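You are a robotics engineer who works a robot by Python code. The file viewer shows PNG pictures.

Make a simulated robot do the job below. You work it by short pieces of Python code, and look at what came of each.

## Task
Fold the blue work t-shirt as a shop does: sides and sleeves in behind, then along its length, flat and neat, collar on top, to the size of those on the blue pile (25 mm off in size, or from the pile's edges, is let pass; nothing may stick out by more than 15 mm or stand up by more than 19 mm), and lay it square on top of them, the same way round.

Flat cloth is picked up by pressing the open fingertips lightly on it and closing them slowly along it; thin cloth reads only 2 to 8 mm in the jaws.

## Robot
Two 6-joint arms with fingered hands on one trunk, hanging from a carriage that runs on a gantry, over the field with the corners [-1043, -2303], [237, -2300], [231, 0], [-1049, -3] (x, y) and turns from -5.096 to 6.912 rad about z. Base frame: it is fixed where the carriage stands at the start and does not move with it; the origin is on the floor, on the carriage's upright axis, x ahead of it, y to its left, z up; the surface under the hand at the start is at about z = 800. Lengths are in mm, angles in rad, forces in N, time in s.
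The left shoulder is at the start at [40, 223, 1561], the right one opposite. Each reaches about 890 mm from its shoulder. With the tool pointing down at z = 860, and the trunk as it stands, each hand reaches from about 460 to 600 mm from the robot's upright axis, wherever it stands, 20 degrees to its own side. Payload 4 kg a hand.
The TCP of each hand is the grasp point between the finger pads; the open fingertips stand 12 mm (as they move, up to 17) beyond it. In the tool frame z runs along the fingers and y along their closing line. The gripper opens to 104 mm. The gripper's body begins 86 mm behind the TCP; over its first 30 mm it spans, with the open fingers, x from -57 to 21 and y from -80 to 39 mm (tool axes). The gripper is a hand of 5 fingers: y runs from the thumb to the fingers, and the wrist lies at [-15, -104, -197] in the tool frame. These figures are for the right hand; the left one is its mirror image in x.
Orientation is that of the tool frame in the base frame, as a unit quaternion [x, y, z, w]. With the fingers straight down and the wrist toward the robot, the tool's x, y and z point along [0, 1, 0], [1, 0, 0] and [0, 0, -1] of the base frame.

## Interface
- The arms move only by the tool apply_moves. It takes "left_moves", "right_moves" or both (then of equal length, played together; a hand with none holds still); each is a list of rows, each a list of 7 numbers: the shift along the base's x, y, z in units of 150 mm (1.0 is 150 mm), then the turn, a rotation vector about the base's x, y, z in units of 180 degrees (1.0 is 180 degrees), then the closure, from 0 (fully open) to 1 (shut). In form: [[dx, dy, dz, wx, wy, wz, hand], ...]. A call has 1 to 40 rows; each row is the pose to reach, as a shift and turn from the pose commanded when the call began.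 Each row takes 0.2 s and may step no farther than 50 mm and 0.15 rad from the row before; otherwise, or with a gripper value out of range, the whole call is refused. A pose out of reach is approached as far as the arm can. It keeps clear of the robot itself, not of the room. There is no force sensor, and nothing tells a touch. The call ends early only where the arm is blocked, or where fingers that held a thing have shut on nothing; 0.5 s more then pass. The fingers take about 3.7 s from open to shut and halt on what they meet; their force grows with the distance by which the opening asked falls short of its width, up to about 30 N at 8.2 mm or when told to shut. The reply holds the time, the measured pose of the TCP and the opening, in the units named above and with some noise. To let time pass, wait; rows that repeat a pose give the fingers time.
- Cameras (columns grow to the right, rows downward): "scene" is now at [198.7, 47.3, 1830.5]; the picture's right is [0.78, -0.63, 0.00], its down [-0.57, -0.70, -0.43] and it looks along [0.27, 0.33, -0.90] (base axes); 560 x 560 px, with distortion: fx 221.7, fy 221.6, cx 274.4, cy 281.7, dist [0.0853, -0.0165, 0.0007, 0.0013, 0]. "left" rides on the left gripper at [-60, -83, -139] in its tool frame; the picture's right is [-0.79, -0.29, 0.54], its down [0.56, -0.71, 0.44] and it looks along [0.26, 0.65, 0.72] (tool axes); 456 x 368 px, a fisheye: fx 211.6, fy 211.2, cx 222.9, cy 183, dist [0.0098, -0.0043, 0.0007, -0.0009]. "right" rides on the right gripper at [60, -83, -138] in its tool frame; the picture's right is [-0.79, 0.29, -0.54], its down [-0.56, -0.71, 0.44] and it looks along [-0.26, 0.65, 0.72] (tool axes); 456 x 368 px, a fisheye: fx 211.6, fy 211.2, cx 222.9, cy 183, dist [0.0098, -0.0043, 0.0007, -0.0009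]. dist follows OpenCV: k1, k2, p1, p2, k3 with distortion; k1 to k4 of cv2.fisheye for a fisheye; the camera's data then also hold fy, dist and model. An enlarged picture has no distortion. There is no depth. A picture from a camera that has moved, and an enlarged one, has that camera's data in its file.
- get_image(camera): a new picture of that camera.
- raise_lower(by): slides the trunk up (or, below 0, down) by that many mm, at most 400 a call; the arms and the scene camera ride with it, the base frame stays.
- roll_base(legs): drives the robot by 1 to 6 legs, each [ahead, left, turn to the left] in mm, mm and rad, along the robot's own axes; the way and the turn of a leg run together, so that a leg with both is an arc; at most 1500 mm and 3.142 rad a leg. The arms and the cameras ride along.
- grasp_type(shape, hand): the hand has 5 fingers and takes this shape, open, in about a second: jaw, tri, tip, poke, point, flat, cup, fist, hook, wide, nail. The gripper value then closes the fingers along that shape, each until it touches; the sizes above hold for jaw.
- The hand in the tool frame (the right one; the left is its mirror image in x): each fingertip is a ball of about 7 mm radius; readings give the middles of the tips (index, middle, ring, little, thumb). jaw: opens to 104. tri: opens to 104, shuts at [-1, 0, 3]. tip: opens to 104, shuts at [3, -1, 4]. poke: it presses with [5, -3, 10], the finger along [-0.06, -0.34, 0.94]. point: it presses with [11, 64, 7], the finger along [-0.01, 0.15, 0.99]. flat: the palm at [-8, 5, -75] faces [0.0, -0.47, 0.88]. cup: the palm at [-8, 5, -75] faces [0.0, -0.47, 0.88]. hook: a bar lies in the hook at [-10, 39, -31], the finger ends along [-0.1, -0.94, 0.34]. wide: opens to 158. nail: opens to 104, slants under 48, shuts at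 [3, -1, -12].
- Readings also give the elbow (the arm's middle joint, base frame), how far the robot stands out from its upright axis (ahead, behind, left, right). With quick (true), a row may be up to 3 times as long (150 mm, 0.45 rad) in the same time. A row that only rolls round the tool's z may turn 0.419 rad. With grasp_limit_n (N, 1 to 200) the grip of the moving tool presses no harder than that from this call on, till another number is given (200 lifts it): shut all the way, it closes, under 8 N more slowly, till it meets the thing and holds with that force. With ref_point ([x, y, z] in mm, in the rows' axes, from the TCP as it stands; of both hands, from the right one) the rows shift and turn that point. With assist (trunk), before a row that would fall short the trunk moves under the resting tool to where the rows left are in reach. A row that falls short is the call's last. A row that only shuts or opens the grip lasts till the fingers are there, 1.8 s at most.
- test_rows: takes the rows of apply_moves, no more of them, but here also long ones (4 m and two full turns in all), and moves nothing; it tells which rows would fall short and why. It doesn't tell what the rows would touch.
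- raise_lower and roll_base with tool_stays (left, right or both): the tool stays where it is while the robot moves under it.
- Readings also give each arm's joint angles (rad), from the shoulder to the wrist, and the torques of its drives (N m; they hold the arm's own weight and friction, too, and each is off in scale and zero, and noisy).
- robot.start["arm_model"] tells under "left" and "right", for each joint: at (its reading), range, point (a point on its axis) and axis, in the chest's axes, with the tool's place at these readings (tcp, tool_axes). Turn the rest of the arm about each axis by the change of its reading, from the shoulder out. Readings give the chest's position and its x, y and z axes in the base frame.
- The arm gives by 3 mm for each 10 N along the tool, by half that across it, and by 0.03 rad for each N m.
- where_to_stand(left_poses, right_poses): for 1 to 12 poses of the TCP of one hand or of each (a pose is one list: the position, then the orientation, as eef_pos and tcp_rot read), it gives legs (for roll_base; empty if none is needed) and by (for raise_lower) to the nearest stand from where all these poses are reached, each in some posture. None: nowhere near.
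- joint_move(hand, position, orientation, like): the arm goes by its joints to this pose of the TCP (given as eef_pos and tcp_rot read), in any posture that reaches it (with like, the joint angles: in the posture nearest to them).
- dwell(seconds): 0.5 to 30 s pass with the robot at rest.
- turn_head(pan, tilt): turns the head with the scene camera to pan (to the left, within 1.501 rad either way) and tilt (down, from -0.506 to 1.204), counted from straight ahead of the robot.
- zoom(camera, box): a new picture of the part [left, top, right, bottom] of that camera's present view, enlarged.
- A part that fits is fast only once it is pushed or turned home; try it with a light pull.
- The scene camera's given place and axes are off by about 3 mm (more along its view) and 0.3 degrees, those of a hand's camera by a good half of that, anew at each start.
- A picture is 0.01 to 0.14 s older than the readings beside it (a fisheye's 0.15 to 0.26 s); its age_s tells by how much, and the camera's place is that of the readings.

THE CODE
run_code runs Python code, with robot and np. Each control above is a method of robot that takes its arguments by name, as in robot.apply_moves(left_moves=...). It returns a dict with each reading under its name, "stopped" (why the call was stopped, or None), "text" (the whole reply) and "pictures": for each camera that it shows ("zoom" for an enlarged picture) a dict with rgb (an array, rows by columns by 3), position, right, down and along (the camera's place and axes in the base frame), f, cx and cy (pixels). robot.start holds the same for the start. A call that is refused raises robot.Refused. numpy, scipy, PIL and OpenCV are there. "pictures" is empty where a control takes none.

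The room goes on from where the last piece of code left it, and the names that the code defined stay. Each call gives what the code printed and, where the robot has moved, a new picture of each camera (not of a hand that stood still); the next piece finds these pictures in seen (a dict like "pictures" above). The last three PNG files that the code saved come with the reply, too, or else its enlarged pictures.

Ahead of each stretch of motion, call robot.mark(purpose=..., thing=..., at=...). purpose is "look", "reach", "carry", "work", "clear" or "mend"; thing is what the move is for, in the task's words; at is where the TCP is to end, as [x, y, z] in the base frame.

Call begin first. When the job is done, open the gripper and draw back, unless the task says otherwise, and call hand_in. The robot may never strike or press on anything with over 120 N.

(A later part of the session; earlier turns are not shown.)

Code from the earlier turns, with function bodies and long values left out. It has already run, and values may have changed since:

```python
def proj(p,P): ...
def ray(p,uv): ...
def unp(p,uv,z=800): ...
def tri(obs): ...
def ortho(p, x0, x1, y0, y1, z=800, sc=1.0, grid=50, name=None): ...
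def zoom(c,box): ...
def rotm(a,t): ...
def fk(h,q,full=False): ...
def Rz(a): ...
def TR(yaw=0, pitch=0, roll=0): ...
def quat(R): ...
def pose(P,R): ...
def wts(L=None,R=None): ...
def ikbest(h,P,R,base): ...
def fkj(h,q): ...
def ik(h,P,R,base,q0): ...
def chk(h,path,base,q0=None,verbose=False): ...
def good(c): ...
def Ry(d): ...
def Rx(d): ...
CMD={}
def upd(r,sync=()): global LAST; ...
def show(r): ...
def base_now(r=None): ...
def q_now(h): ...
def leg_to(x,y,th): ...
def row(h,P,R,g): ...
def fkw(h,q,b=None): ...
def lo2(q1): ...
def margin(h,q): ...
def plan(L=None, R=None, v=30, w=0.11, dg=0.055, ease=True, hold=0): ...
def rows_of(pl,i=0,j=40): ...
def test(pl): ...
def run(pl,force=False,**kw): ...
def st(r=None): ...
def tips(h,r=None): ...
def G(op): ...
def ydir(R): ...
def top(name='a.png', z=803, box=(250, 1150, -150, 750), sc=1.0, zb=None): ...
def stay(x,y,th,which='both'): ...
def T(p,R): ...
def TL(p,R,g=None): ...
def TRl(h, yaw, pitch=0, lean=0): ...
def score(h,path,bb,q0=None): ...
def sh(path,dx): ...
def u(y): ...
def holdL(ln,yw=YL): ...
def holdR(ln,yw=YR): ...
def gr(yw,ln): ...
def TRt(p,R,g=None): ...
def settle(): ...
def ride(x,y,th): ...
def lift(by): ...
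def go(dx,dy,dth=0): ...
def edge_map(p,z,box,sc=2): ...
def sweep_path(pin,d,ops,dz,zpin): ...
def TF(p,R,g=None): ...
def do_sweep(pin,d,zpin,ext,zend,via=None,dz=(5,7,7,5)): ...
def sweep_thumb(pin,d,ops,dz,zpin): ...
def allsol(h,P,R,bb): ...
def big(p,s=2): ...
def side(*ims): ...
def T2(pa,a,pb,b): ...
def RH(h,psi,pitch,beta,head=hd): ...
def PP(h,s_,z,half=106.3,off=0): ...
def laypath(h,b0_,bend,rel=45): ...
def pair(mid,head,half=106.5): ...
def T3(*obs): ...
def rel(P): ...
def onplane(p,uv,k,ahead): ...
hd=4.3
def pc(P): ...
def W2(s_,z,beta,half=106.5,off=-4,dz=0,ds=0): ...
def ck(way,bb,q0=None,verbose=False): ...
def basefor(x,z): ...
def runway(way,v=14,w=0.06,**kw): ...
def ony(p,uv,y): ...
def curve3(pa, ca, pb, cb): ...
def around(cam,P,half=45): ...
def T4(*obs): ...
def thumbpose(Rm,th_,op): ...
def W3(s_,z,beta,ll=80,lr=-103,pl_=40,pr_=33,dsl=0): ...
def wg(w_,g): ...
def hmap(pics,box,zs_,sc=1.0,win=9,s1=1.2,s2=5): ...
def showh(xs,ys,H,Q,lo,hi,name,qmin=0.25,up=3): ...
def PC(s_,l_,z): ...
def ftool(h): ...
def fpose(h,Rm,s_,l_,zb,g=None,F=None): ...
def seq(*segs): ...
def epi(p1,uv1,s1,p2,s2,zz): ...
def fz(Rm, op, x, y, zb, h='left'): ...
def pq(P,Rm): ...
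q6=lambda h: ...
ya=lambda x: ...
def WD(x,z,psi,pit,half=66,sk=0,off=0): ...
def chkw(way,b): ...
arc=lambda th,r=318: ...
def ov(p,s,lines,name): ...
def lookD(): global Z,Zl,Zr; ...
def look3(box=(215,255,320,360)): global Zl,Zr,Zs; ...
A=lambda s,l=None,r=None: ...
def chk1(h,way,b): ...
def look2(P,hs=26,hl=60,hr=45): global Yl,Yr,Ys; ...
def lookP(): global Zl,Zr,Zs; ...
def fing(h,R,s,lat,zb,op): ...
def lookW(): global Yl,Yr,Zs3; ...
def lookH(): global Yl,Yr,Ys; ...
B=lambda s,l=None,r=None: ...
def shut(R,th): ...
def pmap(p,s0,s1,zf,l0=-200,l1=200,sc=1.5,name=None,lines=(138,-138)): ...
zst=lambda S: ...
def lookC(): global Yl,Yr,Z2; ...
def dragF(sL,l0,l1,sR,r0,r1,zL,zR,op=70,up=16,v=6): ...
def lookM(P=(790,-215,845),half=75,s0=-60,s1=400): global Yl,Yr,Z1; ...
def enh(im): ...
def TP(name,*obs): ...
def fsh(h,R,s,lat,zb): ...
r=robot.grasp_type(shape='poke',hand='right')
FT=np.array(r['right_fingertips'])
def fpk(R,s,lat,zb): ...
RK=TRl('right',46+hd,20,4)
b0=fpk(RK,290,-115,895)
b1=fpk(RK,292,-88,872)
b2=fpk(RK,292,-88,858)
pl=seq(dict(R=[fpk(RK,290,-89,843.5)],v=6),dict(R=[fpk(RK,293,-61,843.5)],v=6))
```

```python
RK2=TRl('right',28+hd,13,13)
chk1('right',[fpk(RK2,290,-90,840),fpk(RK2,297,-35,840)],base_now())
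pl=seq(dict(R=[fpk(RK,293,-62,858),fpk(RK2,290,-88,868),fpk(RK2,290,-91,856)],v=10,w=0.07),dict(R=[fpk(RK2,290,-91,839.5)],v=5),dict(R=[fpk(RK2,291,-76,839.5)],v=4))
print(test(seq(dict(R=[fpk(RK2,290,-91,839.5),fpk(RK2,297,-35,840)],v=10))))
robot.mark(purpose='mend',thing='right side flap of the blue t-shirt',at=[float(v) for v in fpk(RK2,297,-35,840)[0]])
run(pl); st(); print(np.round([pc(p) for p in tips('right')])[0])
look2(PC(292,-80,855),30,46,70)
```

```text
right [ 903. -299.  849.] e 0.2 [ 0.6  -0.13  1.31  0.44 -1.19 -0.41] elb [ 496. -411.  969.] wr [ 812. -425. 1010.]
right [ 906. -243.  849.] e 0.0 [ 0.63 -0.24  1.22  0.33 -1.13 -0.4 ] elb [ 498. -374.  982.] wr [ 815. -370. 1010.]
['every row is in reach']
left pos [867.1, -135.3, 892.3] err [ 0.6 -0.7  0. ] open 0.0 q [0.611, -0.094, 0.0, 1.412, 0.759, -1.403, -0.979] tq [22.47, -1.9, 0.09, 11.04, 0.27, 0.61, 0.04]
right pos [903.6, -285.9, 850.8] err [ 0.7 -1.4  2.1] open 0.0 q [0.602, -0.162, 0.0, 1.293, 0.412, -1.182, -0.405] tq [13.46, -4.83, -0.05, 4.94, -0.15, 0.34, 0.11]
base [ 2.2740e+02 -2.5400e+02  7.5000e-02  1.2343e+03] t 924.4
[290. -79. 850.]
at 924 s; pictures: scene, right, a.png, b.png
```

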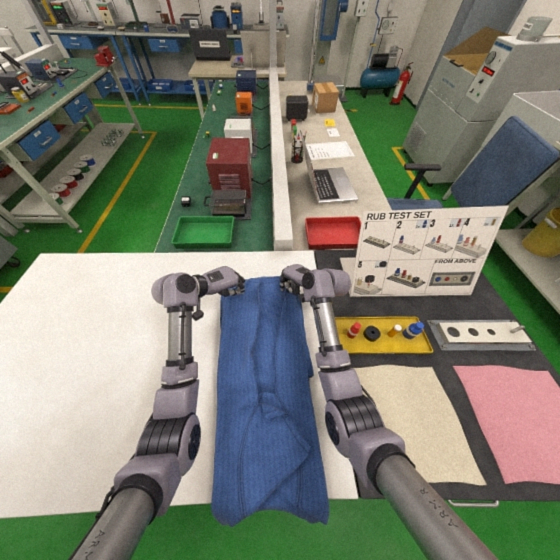

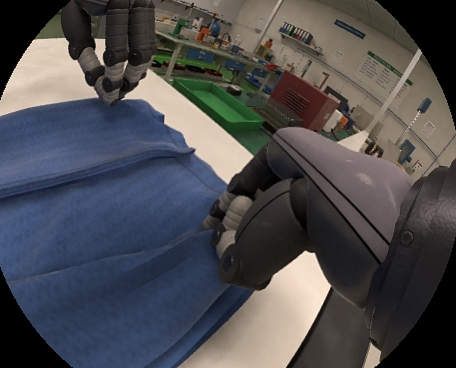

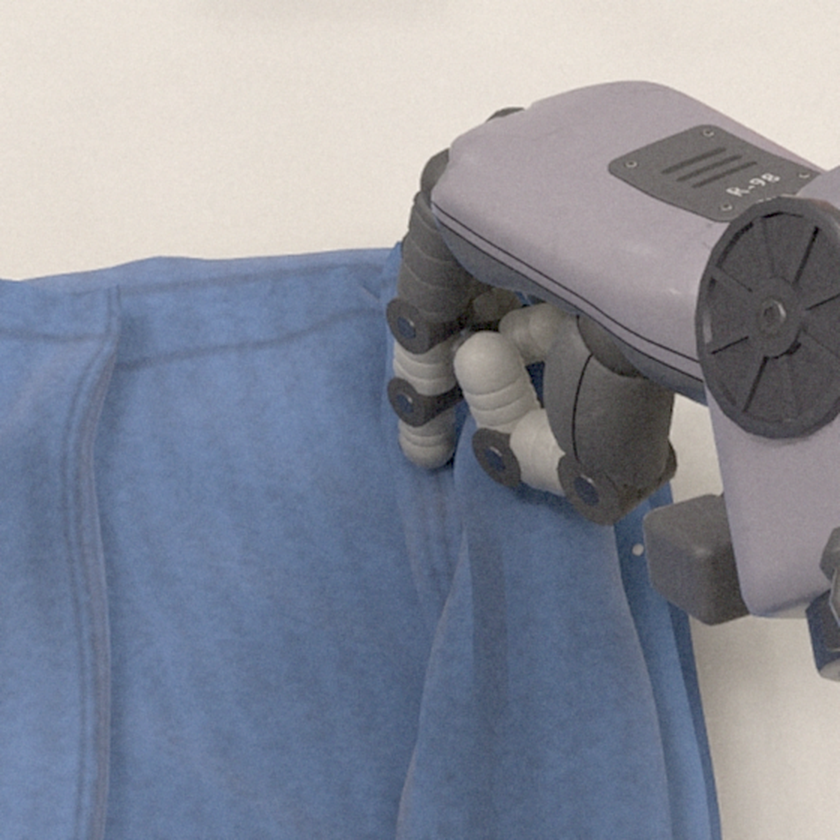

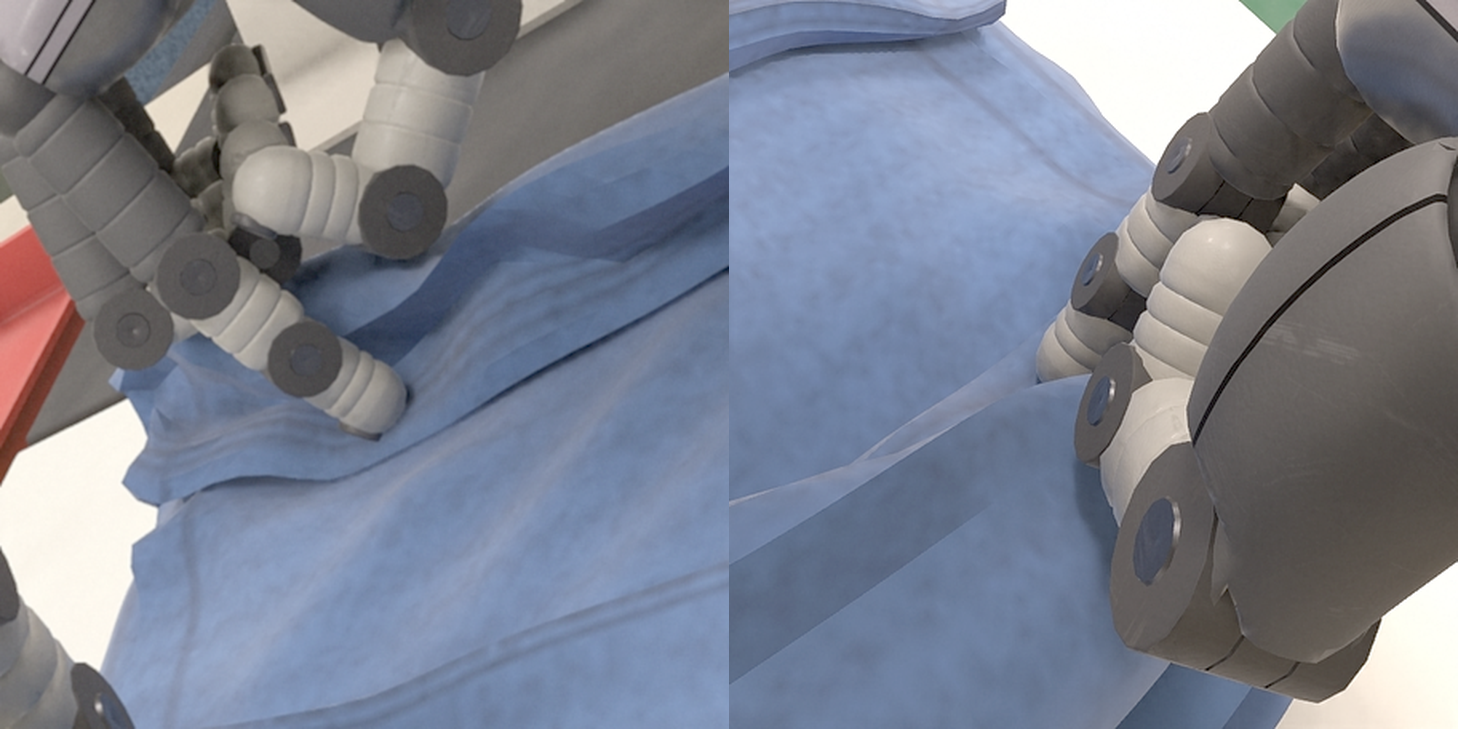

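```python
RK3=TRl('right',30+hd,8,14)
pl=plan(R=[fpk(RK2,291.5,-73,841.3),fpk(RK3,293,-58,841.5)],v=4,w=0.03)
run(pl); st(); print(np.round([pc(p) for p in tips('right')],1)[0])
look2(PC(292,-60,855),34,50,70)
```

```text
left pos [867.0, -134.9, 892.3] err [ 0.5 -0.3  0. ] open 0.0 q [0.611, -0.094, 0.0, 1.414, 0.759, -1.403, -0.979] tq [22.08, -1.74, 0.19, 11.57, 0.29, 0.61, 0.02]
right pos [903.9, -265.6, 850.9] err [-0.   0.6  0.3] open 0.0 q [0.682, -0.195, 0.0, 1.176, 0.37, -1.236, -0.382] tq [15.02, -3.53, 0.61, 6.47, -0.25, 0.73, 0.18]
base [ 2.2730e+02 -2.5370e+02  7.5000e-02  1.2343e+03] t 926.3
[286.9 -62.5 851.1]
at 927 s; pictures: scene, right, a.png, b.png
```

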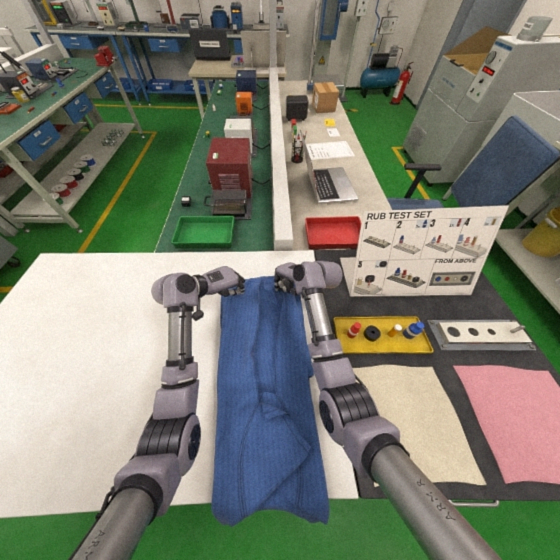

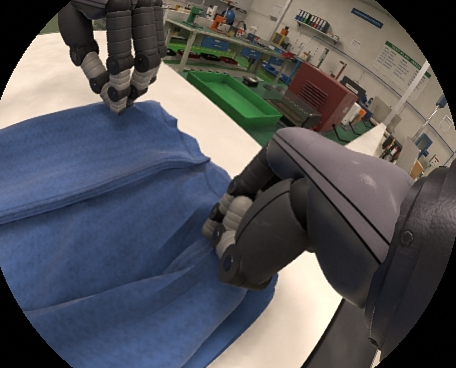

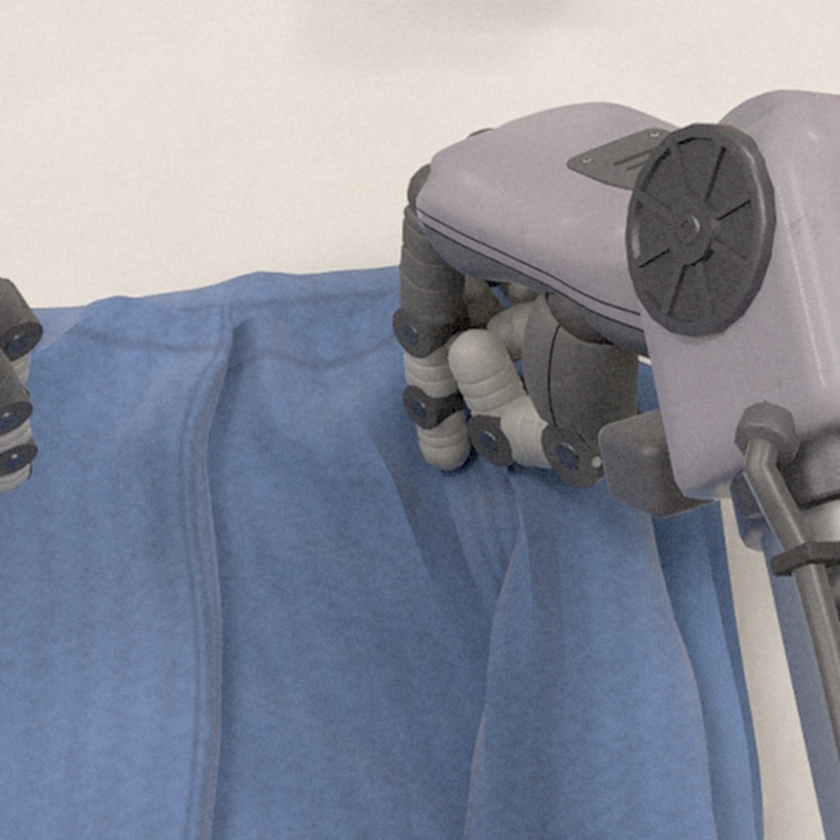

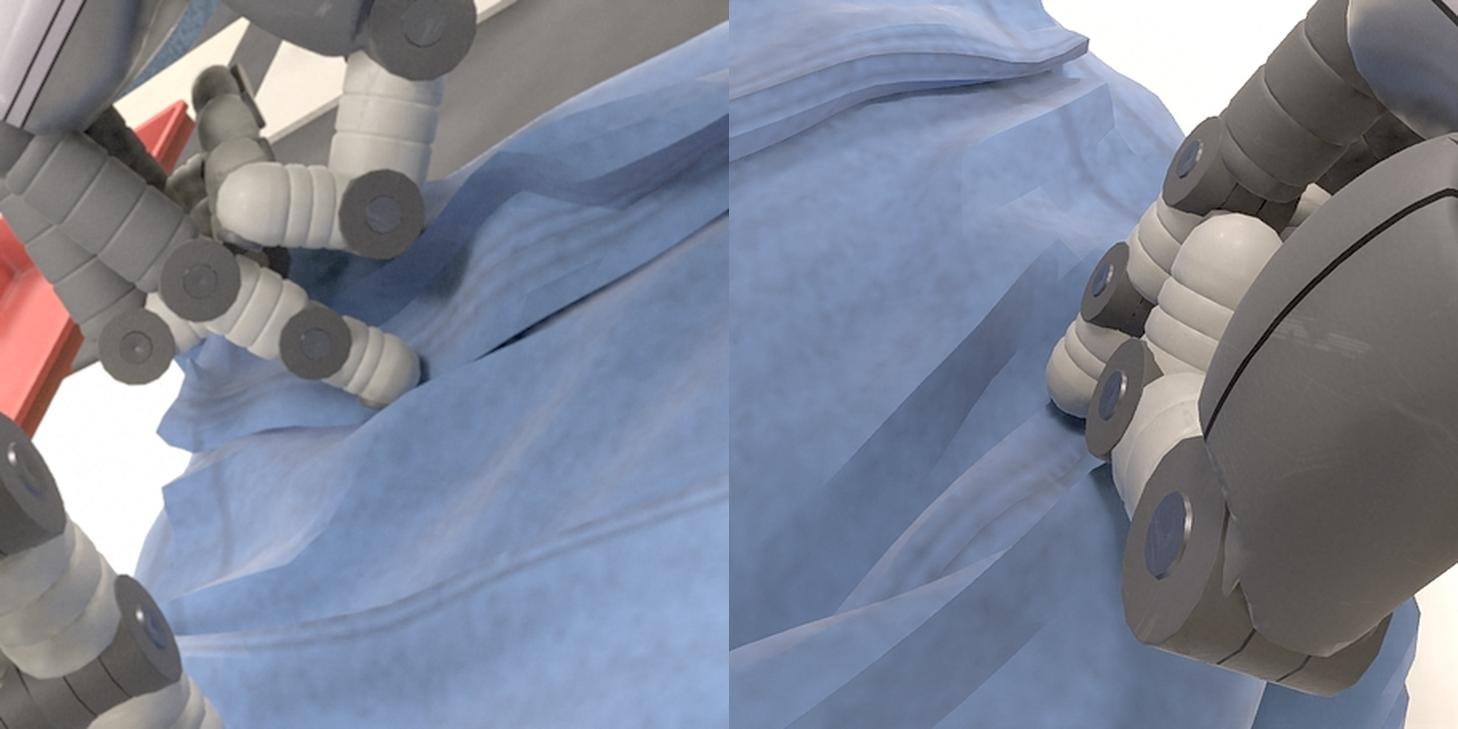

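```python
w=(PC(275,-120,925),TRl('right',42+hd,20,4),None)
pl=plan(R=[(CMD['right']['P']+[0,0,25],None,None),w],v=14,w=0.08)
robot.mark(purpose='clear',thing='blue t-shirt',at=[float(v) for v in w[0]])
run(pl); st()
Z1=around('scene',PC(260,-30,850),46); pmap(Z1,120,400,zst,sc=3).save('/tmp/a.png')
Yl=around('left',PC(290,-70,850),60); Yr=around('right',PC(290,-70,850),70); side(big(Yl,1.8),big(Yr,1.8)).save('/tmp/b.png')
```

```text
left pos [866.6, -134.7, 892.1] err [ 0.1 -0.1 -0.2] open 0.0 q [0.609, -0.094, 0.0, 1.414, 0.759, -1.403, -0.979] tq [22.11, -2.31, 0.07, 11.35, 0.24, 0.61, 0.01]
right pos [887.0, -323.7, 925.1] err [-0.2  0.3  0.1] open 0.0 q [0.578, -0.056, 0.0, 1.569, 0.606, -1.374, -0.581] tq [14.29, -0.52, 0.27, 6.26, 0.15, 0.85, 0.08]
base [ 2.2710e+02 -2.5360e+02  7.5000e-02  1.2343e+03] t 928.8
at 929 s; pictures: scene, right, a.png, b.png
```

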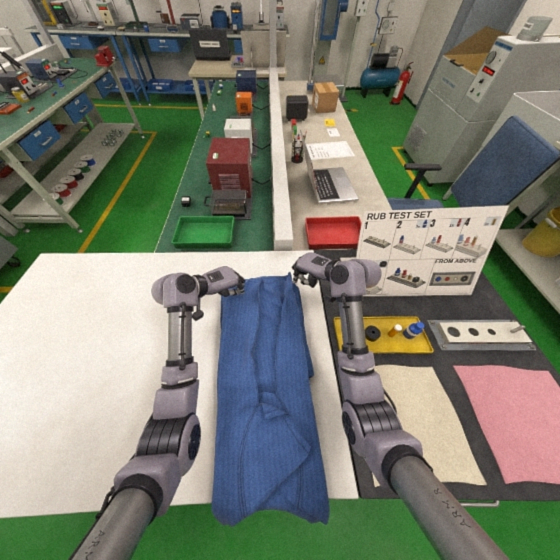

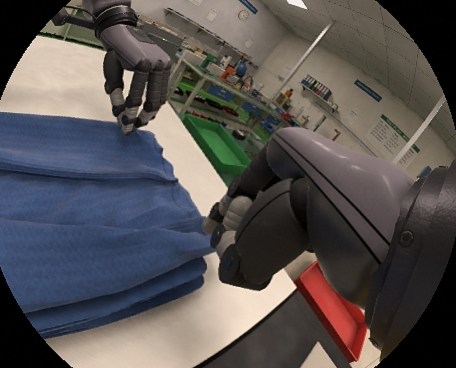

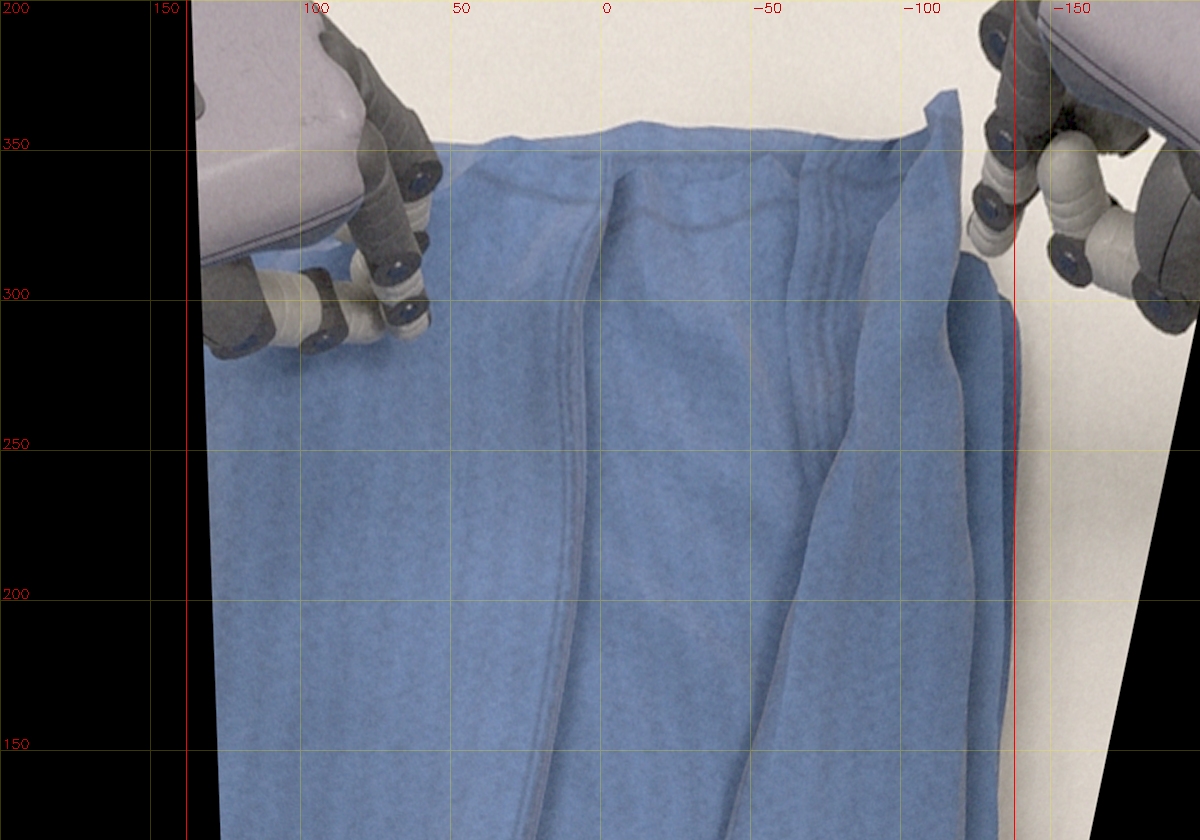

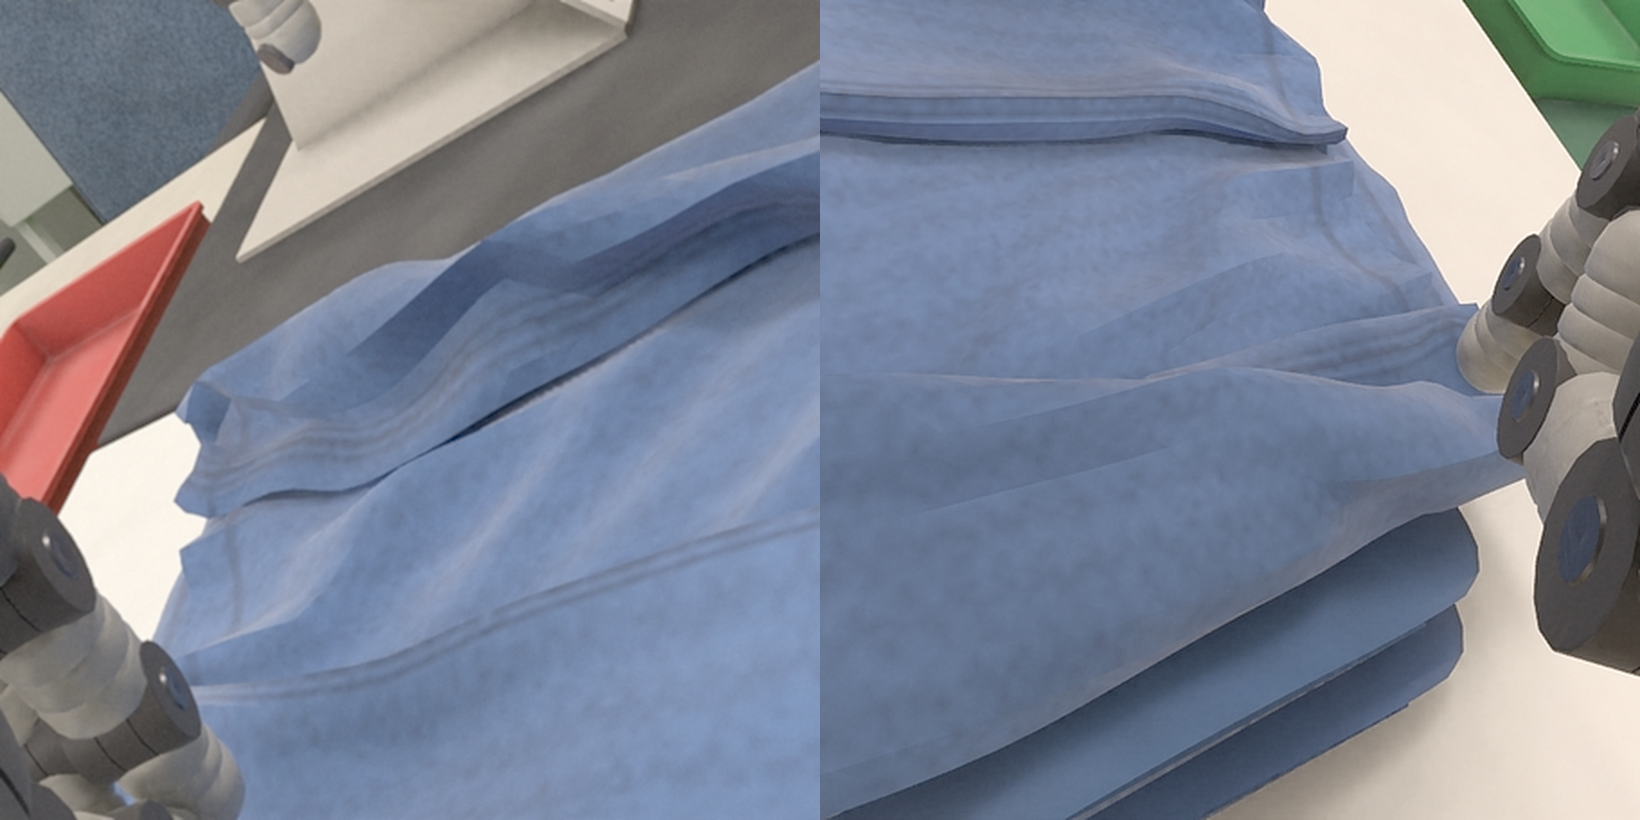

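```python
robot.mark(purpose='work',thing='right side flap of the blue t-shirt',at=[float(v) for v in PC(275,-160,850)])
r=robot.grasp_type(shape='jaw',hand='right'); upd(r,('right',)); CMD['right']['g']=0.0
FJ=np.array(r['right_fingertips']); print(np.round(FJ,1))
def fop(R,s,lat,zb,T=FJ):
    W=T@R.T; c=W[:3].mean(0); P=PC(s,lat,0)-c; P[2]=zb+7-W[:3,2].min(); return (P,R,None)
for yw,pt,ln in ((68,10,-6),(68,8,-3),(72,8,-5)):
    R_=TRl('right',yw+hd,pt,ln); print(yw,pt,ln,np.round((FJ@R_.T)[:,2]-(FJ@R_.T)[:3,2].min(),1))
    w=fop(R_,278,-78,846); print(np.round([pc(w[0]+R_@t) for t in FJ]))
    chk1('right',[w,fop(R_,278,-125,845)],base_now())
```

```text
[[ 10.6  53.2   4.8]
 [ -9.8  51.5   5.1]
 [-30.3  48.8   1.5]
 [-51.9  43.3 -13.4]
 [ -0.1 -55.9   1.6]]
68 10 -6 [  0.    1.5   6.7  22.5 -14.7]
[[ 260.  -68.  853.]
 [ 278.  -78.  854.]
 [ 296.  -88.  860.]
 [ 311. -104.  876.]
 [ 229. -172.  838.]]
right [ 862. -327.  850.] e 0.0 [ 0.6  -0.06  1.38  0.65 -1.51 -1.07] elb [ 500. -437.  968.] wr [ 815. -456. 1026.]
right [ 865. -374.  849.] e 0.0 [ 0.6   0.05  1.38  0.75 -1.52 -1.09] elb [ 504. -474.  968.] wr [ 818. -503. 1025.]
68 8 -3 [  0.    0.5   4.8  19.9 -11.5]
[[ 260.  -68.  853.]
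 [ 278.  -78.  854.]
 [ 296.  -88.  858.]
 [ 312. -103.  873.]
 [ 229. -173.  842.]]
right [ 862. -328.  851.] e 0.0 [ 0.64 -0.06  1.32  0.64 -1.55 -1.05] elb [ 512. -435.  977.] wr [ 827. -454. 1032.]
right [ 866. -374.  850.] e 0.0 [ 0.65  0.05  1.32  0.74 -1.57 -1.07] elb [ 515. -471.  978.] wr [ 830. -501. 1031.]
72 8 -5 [  0.    1.2   6.2  22.  -11.1]
[[ 260.  -70.  853.]
 [ 278.  -78.  854.]
 [ 296.  -87.  859.]
 [ 313. -101.  875.]
 [ 236. -176.  842.]]
right [ 865. -329.  851.] e 0.1 [ 0.66 -0.05  1.3   0.66 -1.56 -1.12] elb [ 516. -438.  981.] wr [ 832. -456. 1033.]
right [ 869. -376.  850.] e 0.0 [ 0.66  0.05  1.29  0.76 -1.58 -1.15] elb [ 520. -473.  982.] wr [ 835. -503. 1032.]
at 930 s; pictures: scene, right
```

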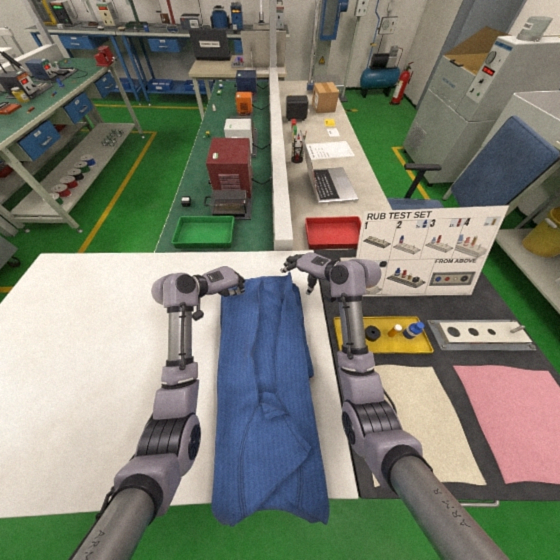

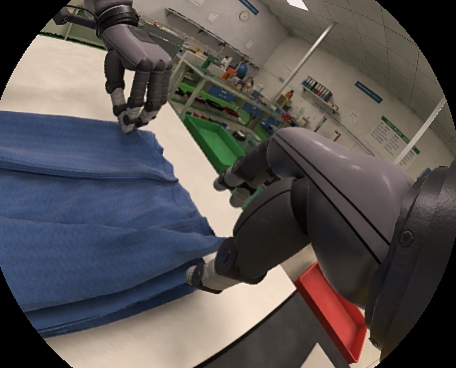

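```python
RO=TRl('right',68+hd,10,2)
pl=seq(dict(R=[fop(RO,282,-76,880),fop(RO,282,-76,860)],v=14,w=0.08),dict(R=[fop(RO,282,-77,847),fop(RO,282,-84,845.5),fop(RO,282,-103,845)],v=6))
run(pl); st(); print(np.round([pc(p) for p in tips('right')],1))
Z1=around('scene',PC(260,-30,850),46); pmap(Z1,120,400,zst,sc=3).save('/tmp/a.png')
Yl=around('left',PC(290,-90,850),60); Yr=around('right',PC(290,-100,850),90); side(big(Yl,1.8),big(Yr,1.8)).save('/tmp/b.png')
```

```text
left pos [866.5, -134.9, 892.0] err [ 0.  -0.3 -0.3] open 0.0 q [0.609, -0.094, 0.0, 1.414, 0.759, -1.403, -0.979] tq [22.29, -2.06, 0.08, 11.23, 0.22, 0.58, 0.01]
right pos [868.3, -352.6, 848.1] err [ 0.1 -0.3 -0.3] open 97.8 q [0.7, 0.028, 0.0, 1.206, 0.785, -1.564, -1.049] tq [15.41, 0.04, -0.03, 6.83, 0.19, 0.46, 0.16]
base [ 2.2710e+02 -2.5370e+02  7.5000e-02  1.2343e+03] t 933.8
[[ 263.9  -93.   854.2]
 [ 285.9  -96.4  854.4]
 [ 304.6 -104.6  857. ]
 [ 324.6 -121.   873.1]
 [ 231.3 -200.8  835.8]]
at 935 s; pictures: scene, right, a.png, b.png
```

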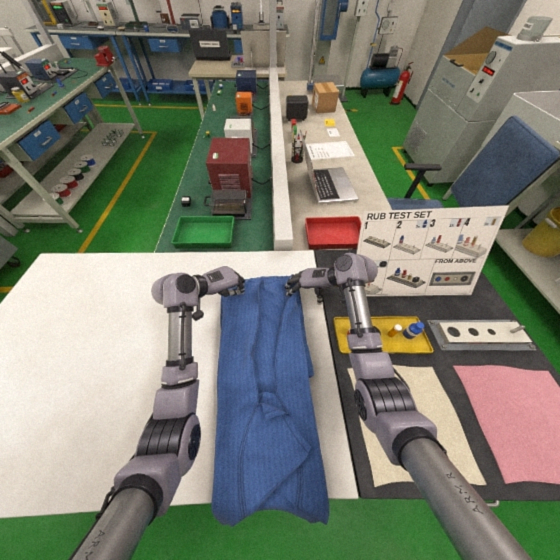

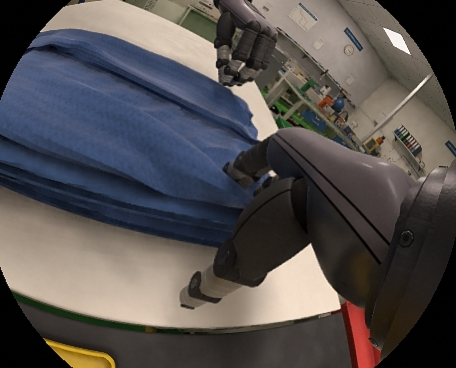

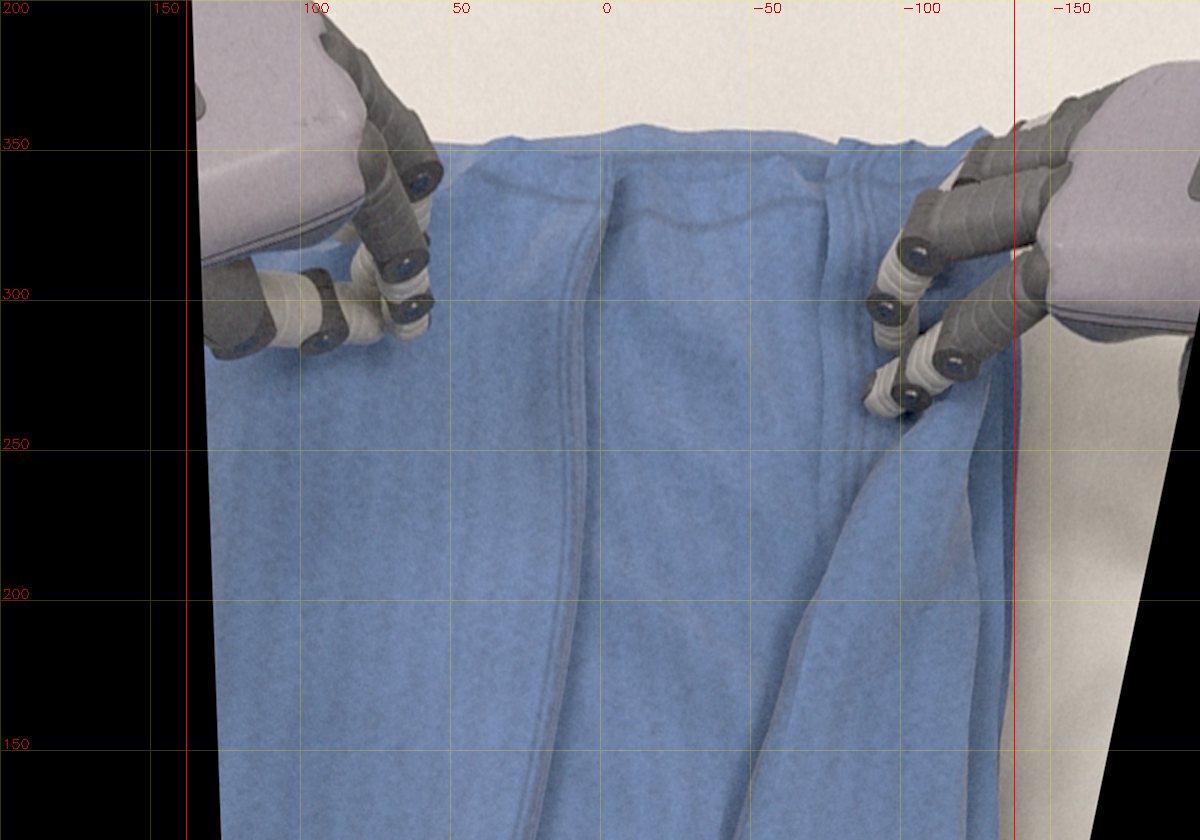

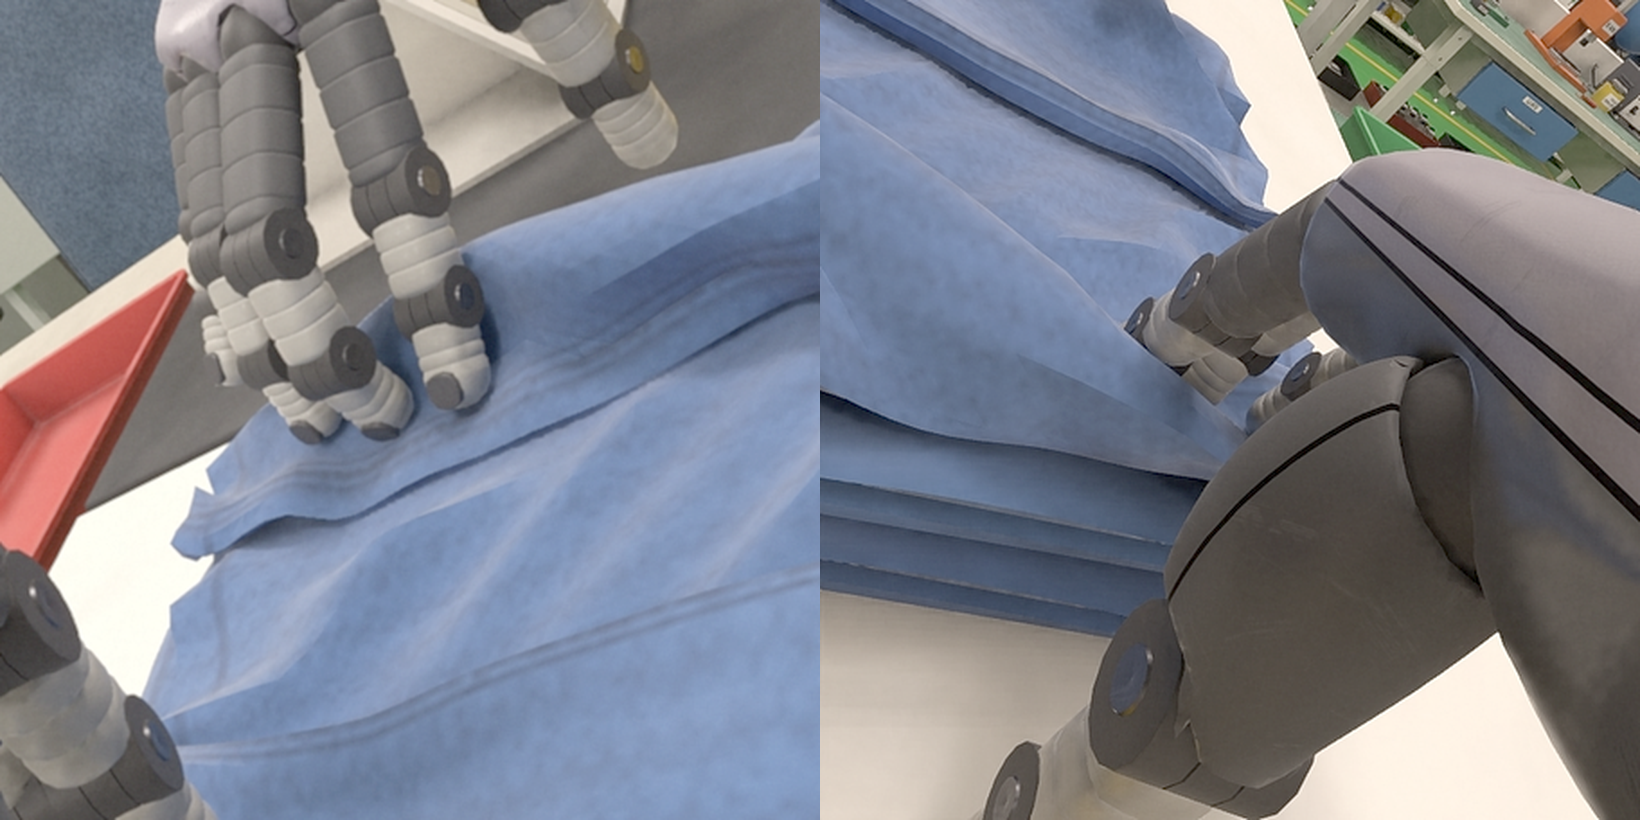

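```python
w=(PC(262,-175,915),TRl('right',55+hd,18,2),G(70))
pl=plan(R=[(CMD['right']['P']+[0,0,24],None,None),w],v=14,w=0.08)
robot.mark(purpose='clear',thing='blue t-shirt',at=[float(v) for v in w[0]])
run(pl); st()
Z1=around('scene',PC(230,-30,850),52); pmap(Z1,80,400,zst,sc=3).save('/tmp/a.png')
Yl=around('left',PC(260,-90,850),70); Yr=around('right',PC(260,-100,850),90); side(big(Yl,1.8),big(Yr,1.8)).save('/tmp/b.png')
```

```text
left pos [866.6, -134.9, 892.1] err [ 0.1 -0.3 -0.2] open 0.0 q [0.609, -0.094, 0.0, 1.414, 0.759, -1.403, -0.979] tq [22.09, -2.35, -0.04, 11.17, 0.23, 0.58, -0.01]
right pos [878.4, -380.2, 915.0] err [ 0.  -0.3  0. ] open 68.1 q [0.623, 0.127, 0.0, 1.485, 0.89, -1.485, -0.771] tq [14.24, 0.96, 0.52, 6.43, 0.14, 0.88, 0.2]
base [ 2.2720e+02 -2.5370e+02  7.5000e-02  1.2343e+03] t 938.0
at 938 s; pictures: scene, right, a.png, b.png
```

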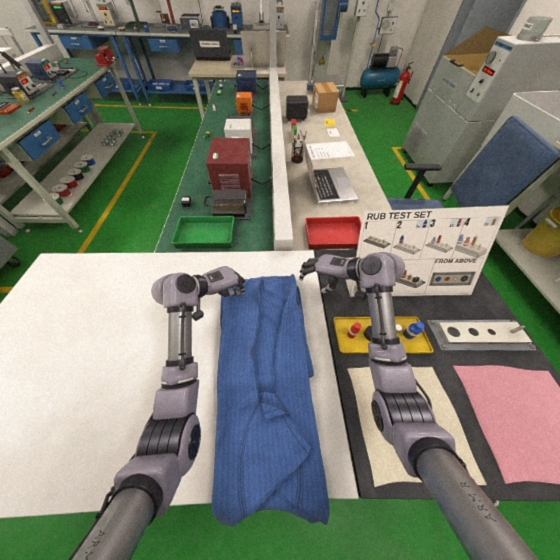

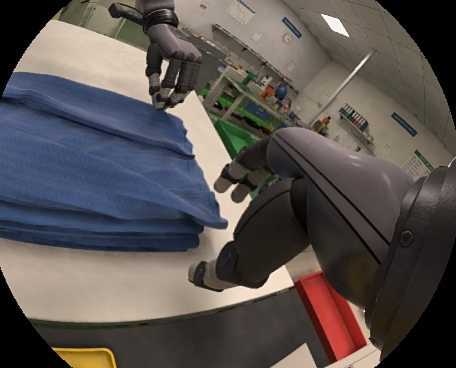

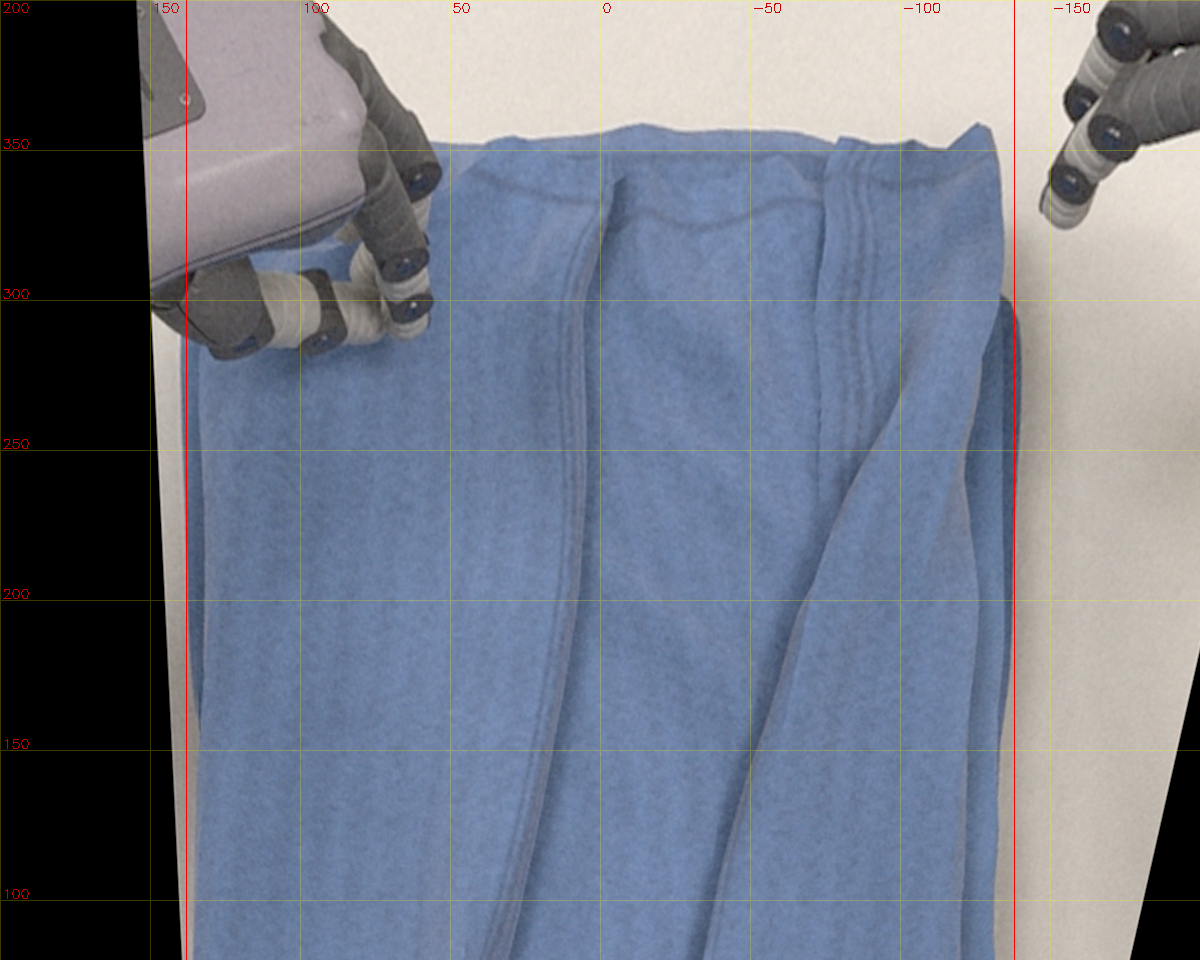

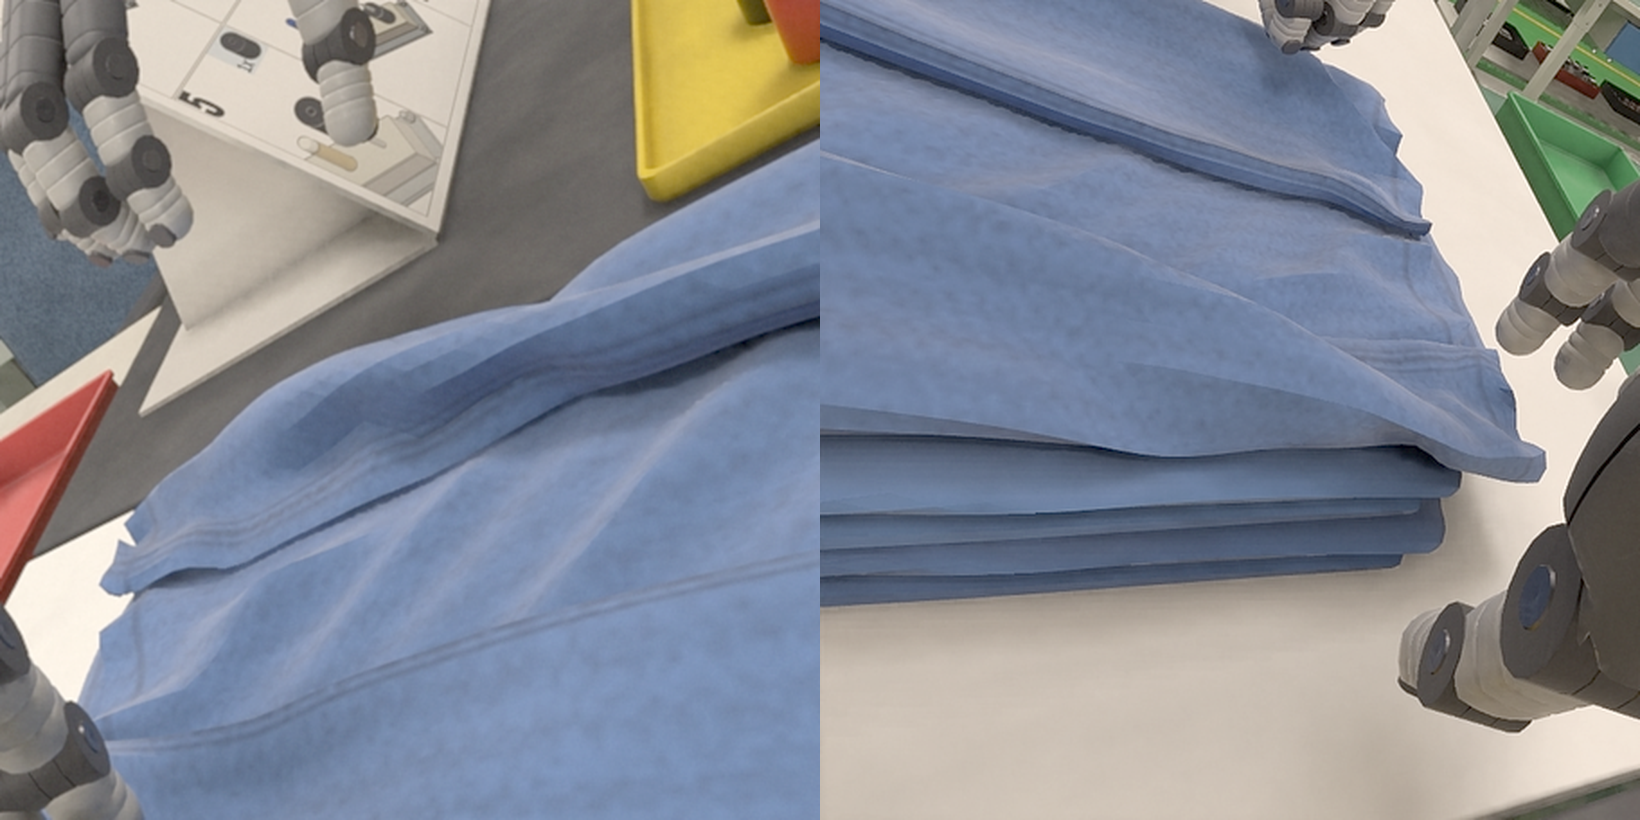

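```python
RP=TRl('right',64+hd,4,-2)
w0=(PC(236,-100,900),RP,G(46)); w1=(PC(233,-89,882),RP,G(46))
chk1('right',[w1,(PC(233,-89,864),RP,0),(PC(238,-56,890),RP,0)],base_now())
pl=plan(R=[w0,w1],v=14,w=0.08)
robot.mark(purpose='reach',thing='right side flap of the blue t-shirt',at=[float(v) for v in PC(233,-89,864)])
run(pl); st(); print(np.round([pc(p) for p in tips('right')],1))
look2(PC(235,-90,862),26,40,60)
```

```text
right [ 843. -296.  882.] e 0.0 [ 0.63 -0.18  1.45  0.44 -1.65 -0.92] elb [ 502. -393.  979.] wr [ 807. -409. 1072.]
right [ 843. -296.  864.] e 0.0 [ 0.61 -0.18  1.42  0.44 -1.61 -0.94] elb [ 498. -395.  975.] wr [ 807. -409. 1054.]
right [ 846. -263.  890.] e 0.0 [ 0.66 -0.26  1.41  0.37 -1.63 -0.91] elb [ 504. -368.  989.] wr [ 809. -376. 1080.]
left pos [866.5, -135.0, 892.1] err [ 0.  -0.4 -0.2] open 0.0 q [0.609, -0.094, 0.0, 1.414, 0.759, -1.403, -0.979] tq [22.06, -1.65, 0.11, 11.19, 0.29, 0.63, 0.03]
right pos [843.3, -296.4, 882.3] err [ 0.3 -0.1  0.3] open 46.5 q [0.63, -0.185, 0.0, 1.447, 0.435, -1.651, -0.911] tq [14.5, -4.33, -0.62, 6.05, -0.03, 0.61, 0.08]
base [ 2.2710e+02 -2.5370e+02  7.5000e-02  1.2343e+03] t 940.3
[[ 240.3  -58.3  880.3]
 [ 255.2  -67.   881.2]
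 [ 272.7  -73.9  885.6]
 [ 291.2  -84.3  898. ]
 [ 219.9 -117.1  877.1]]
at 940 s; pictures: scene, right, a.png, b.png
```

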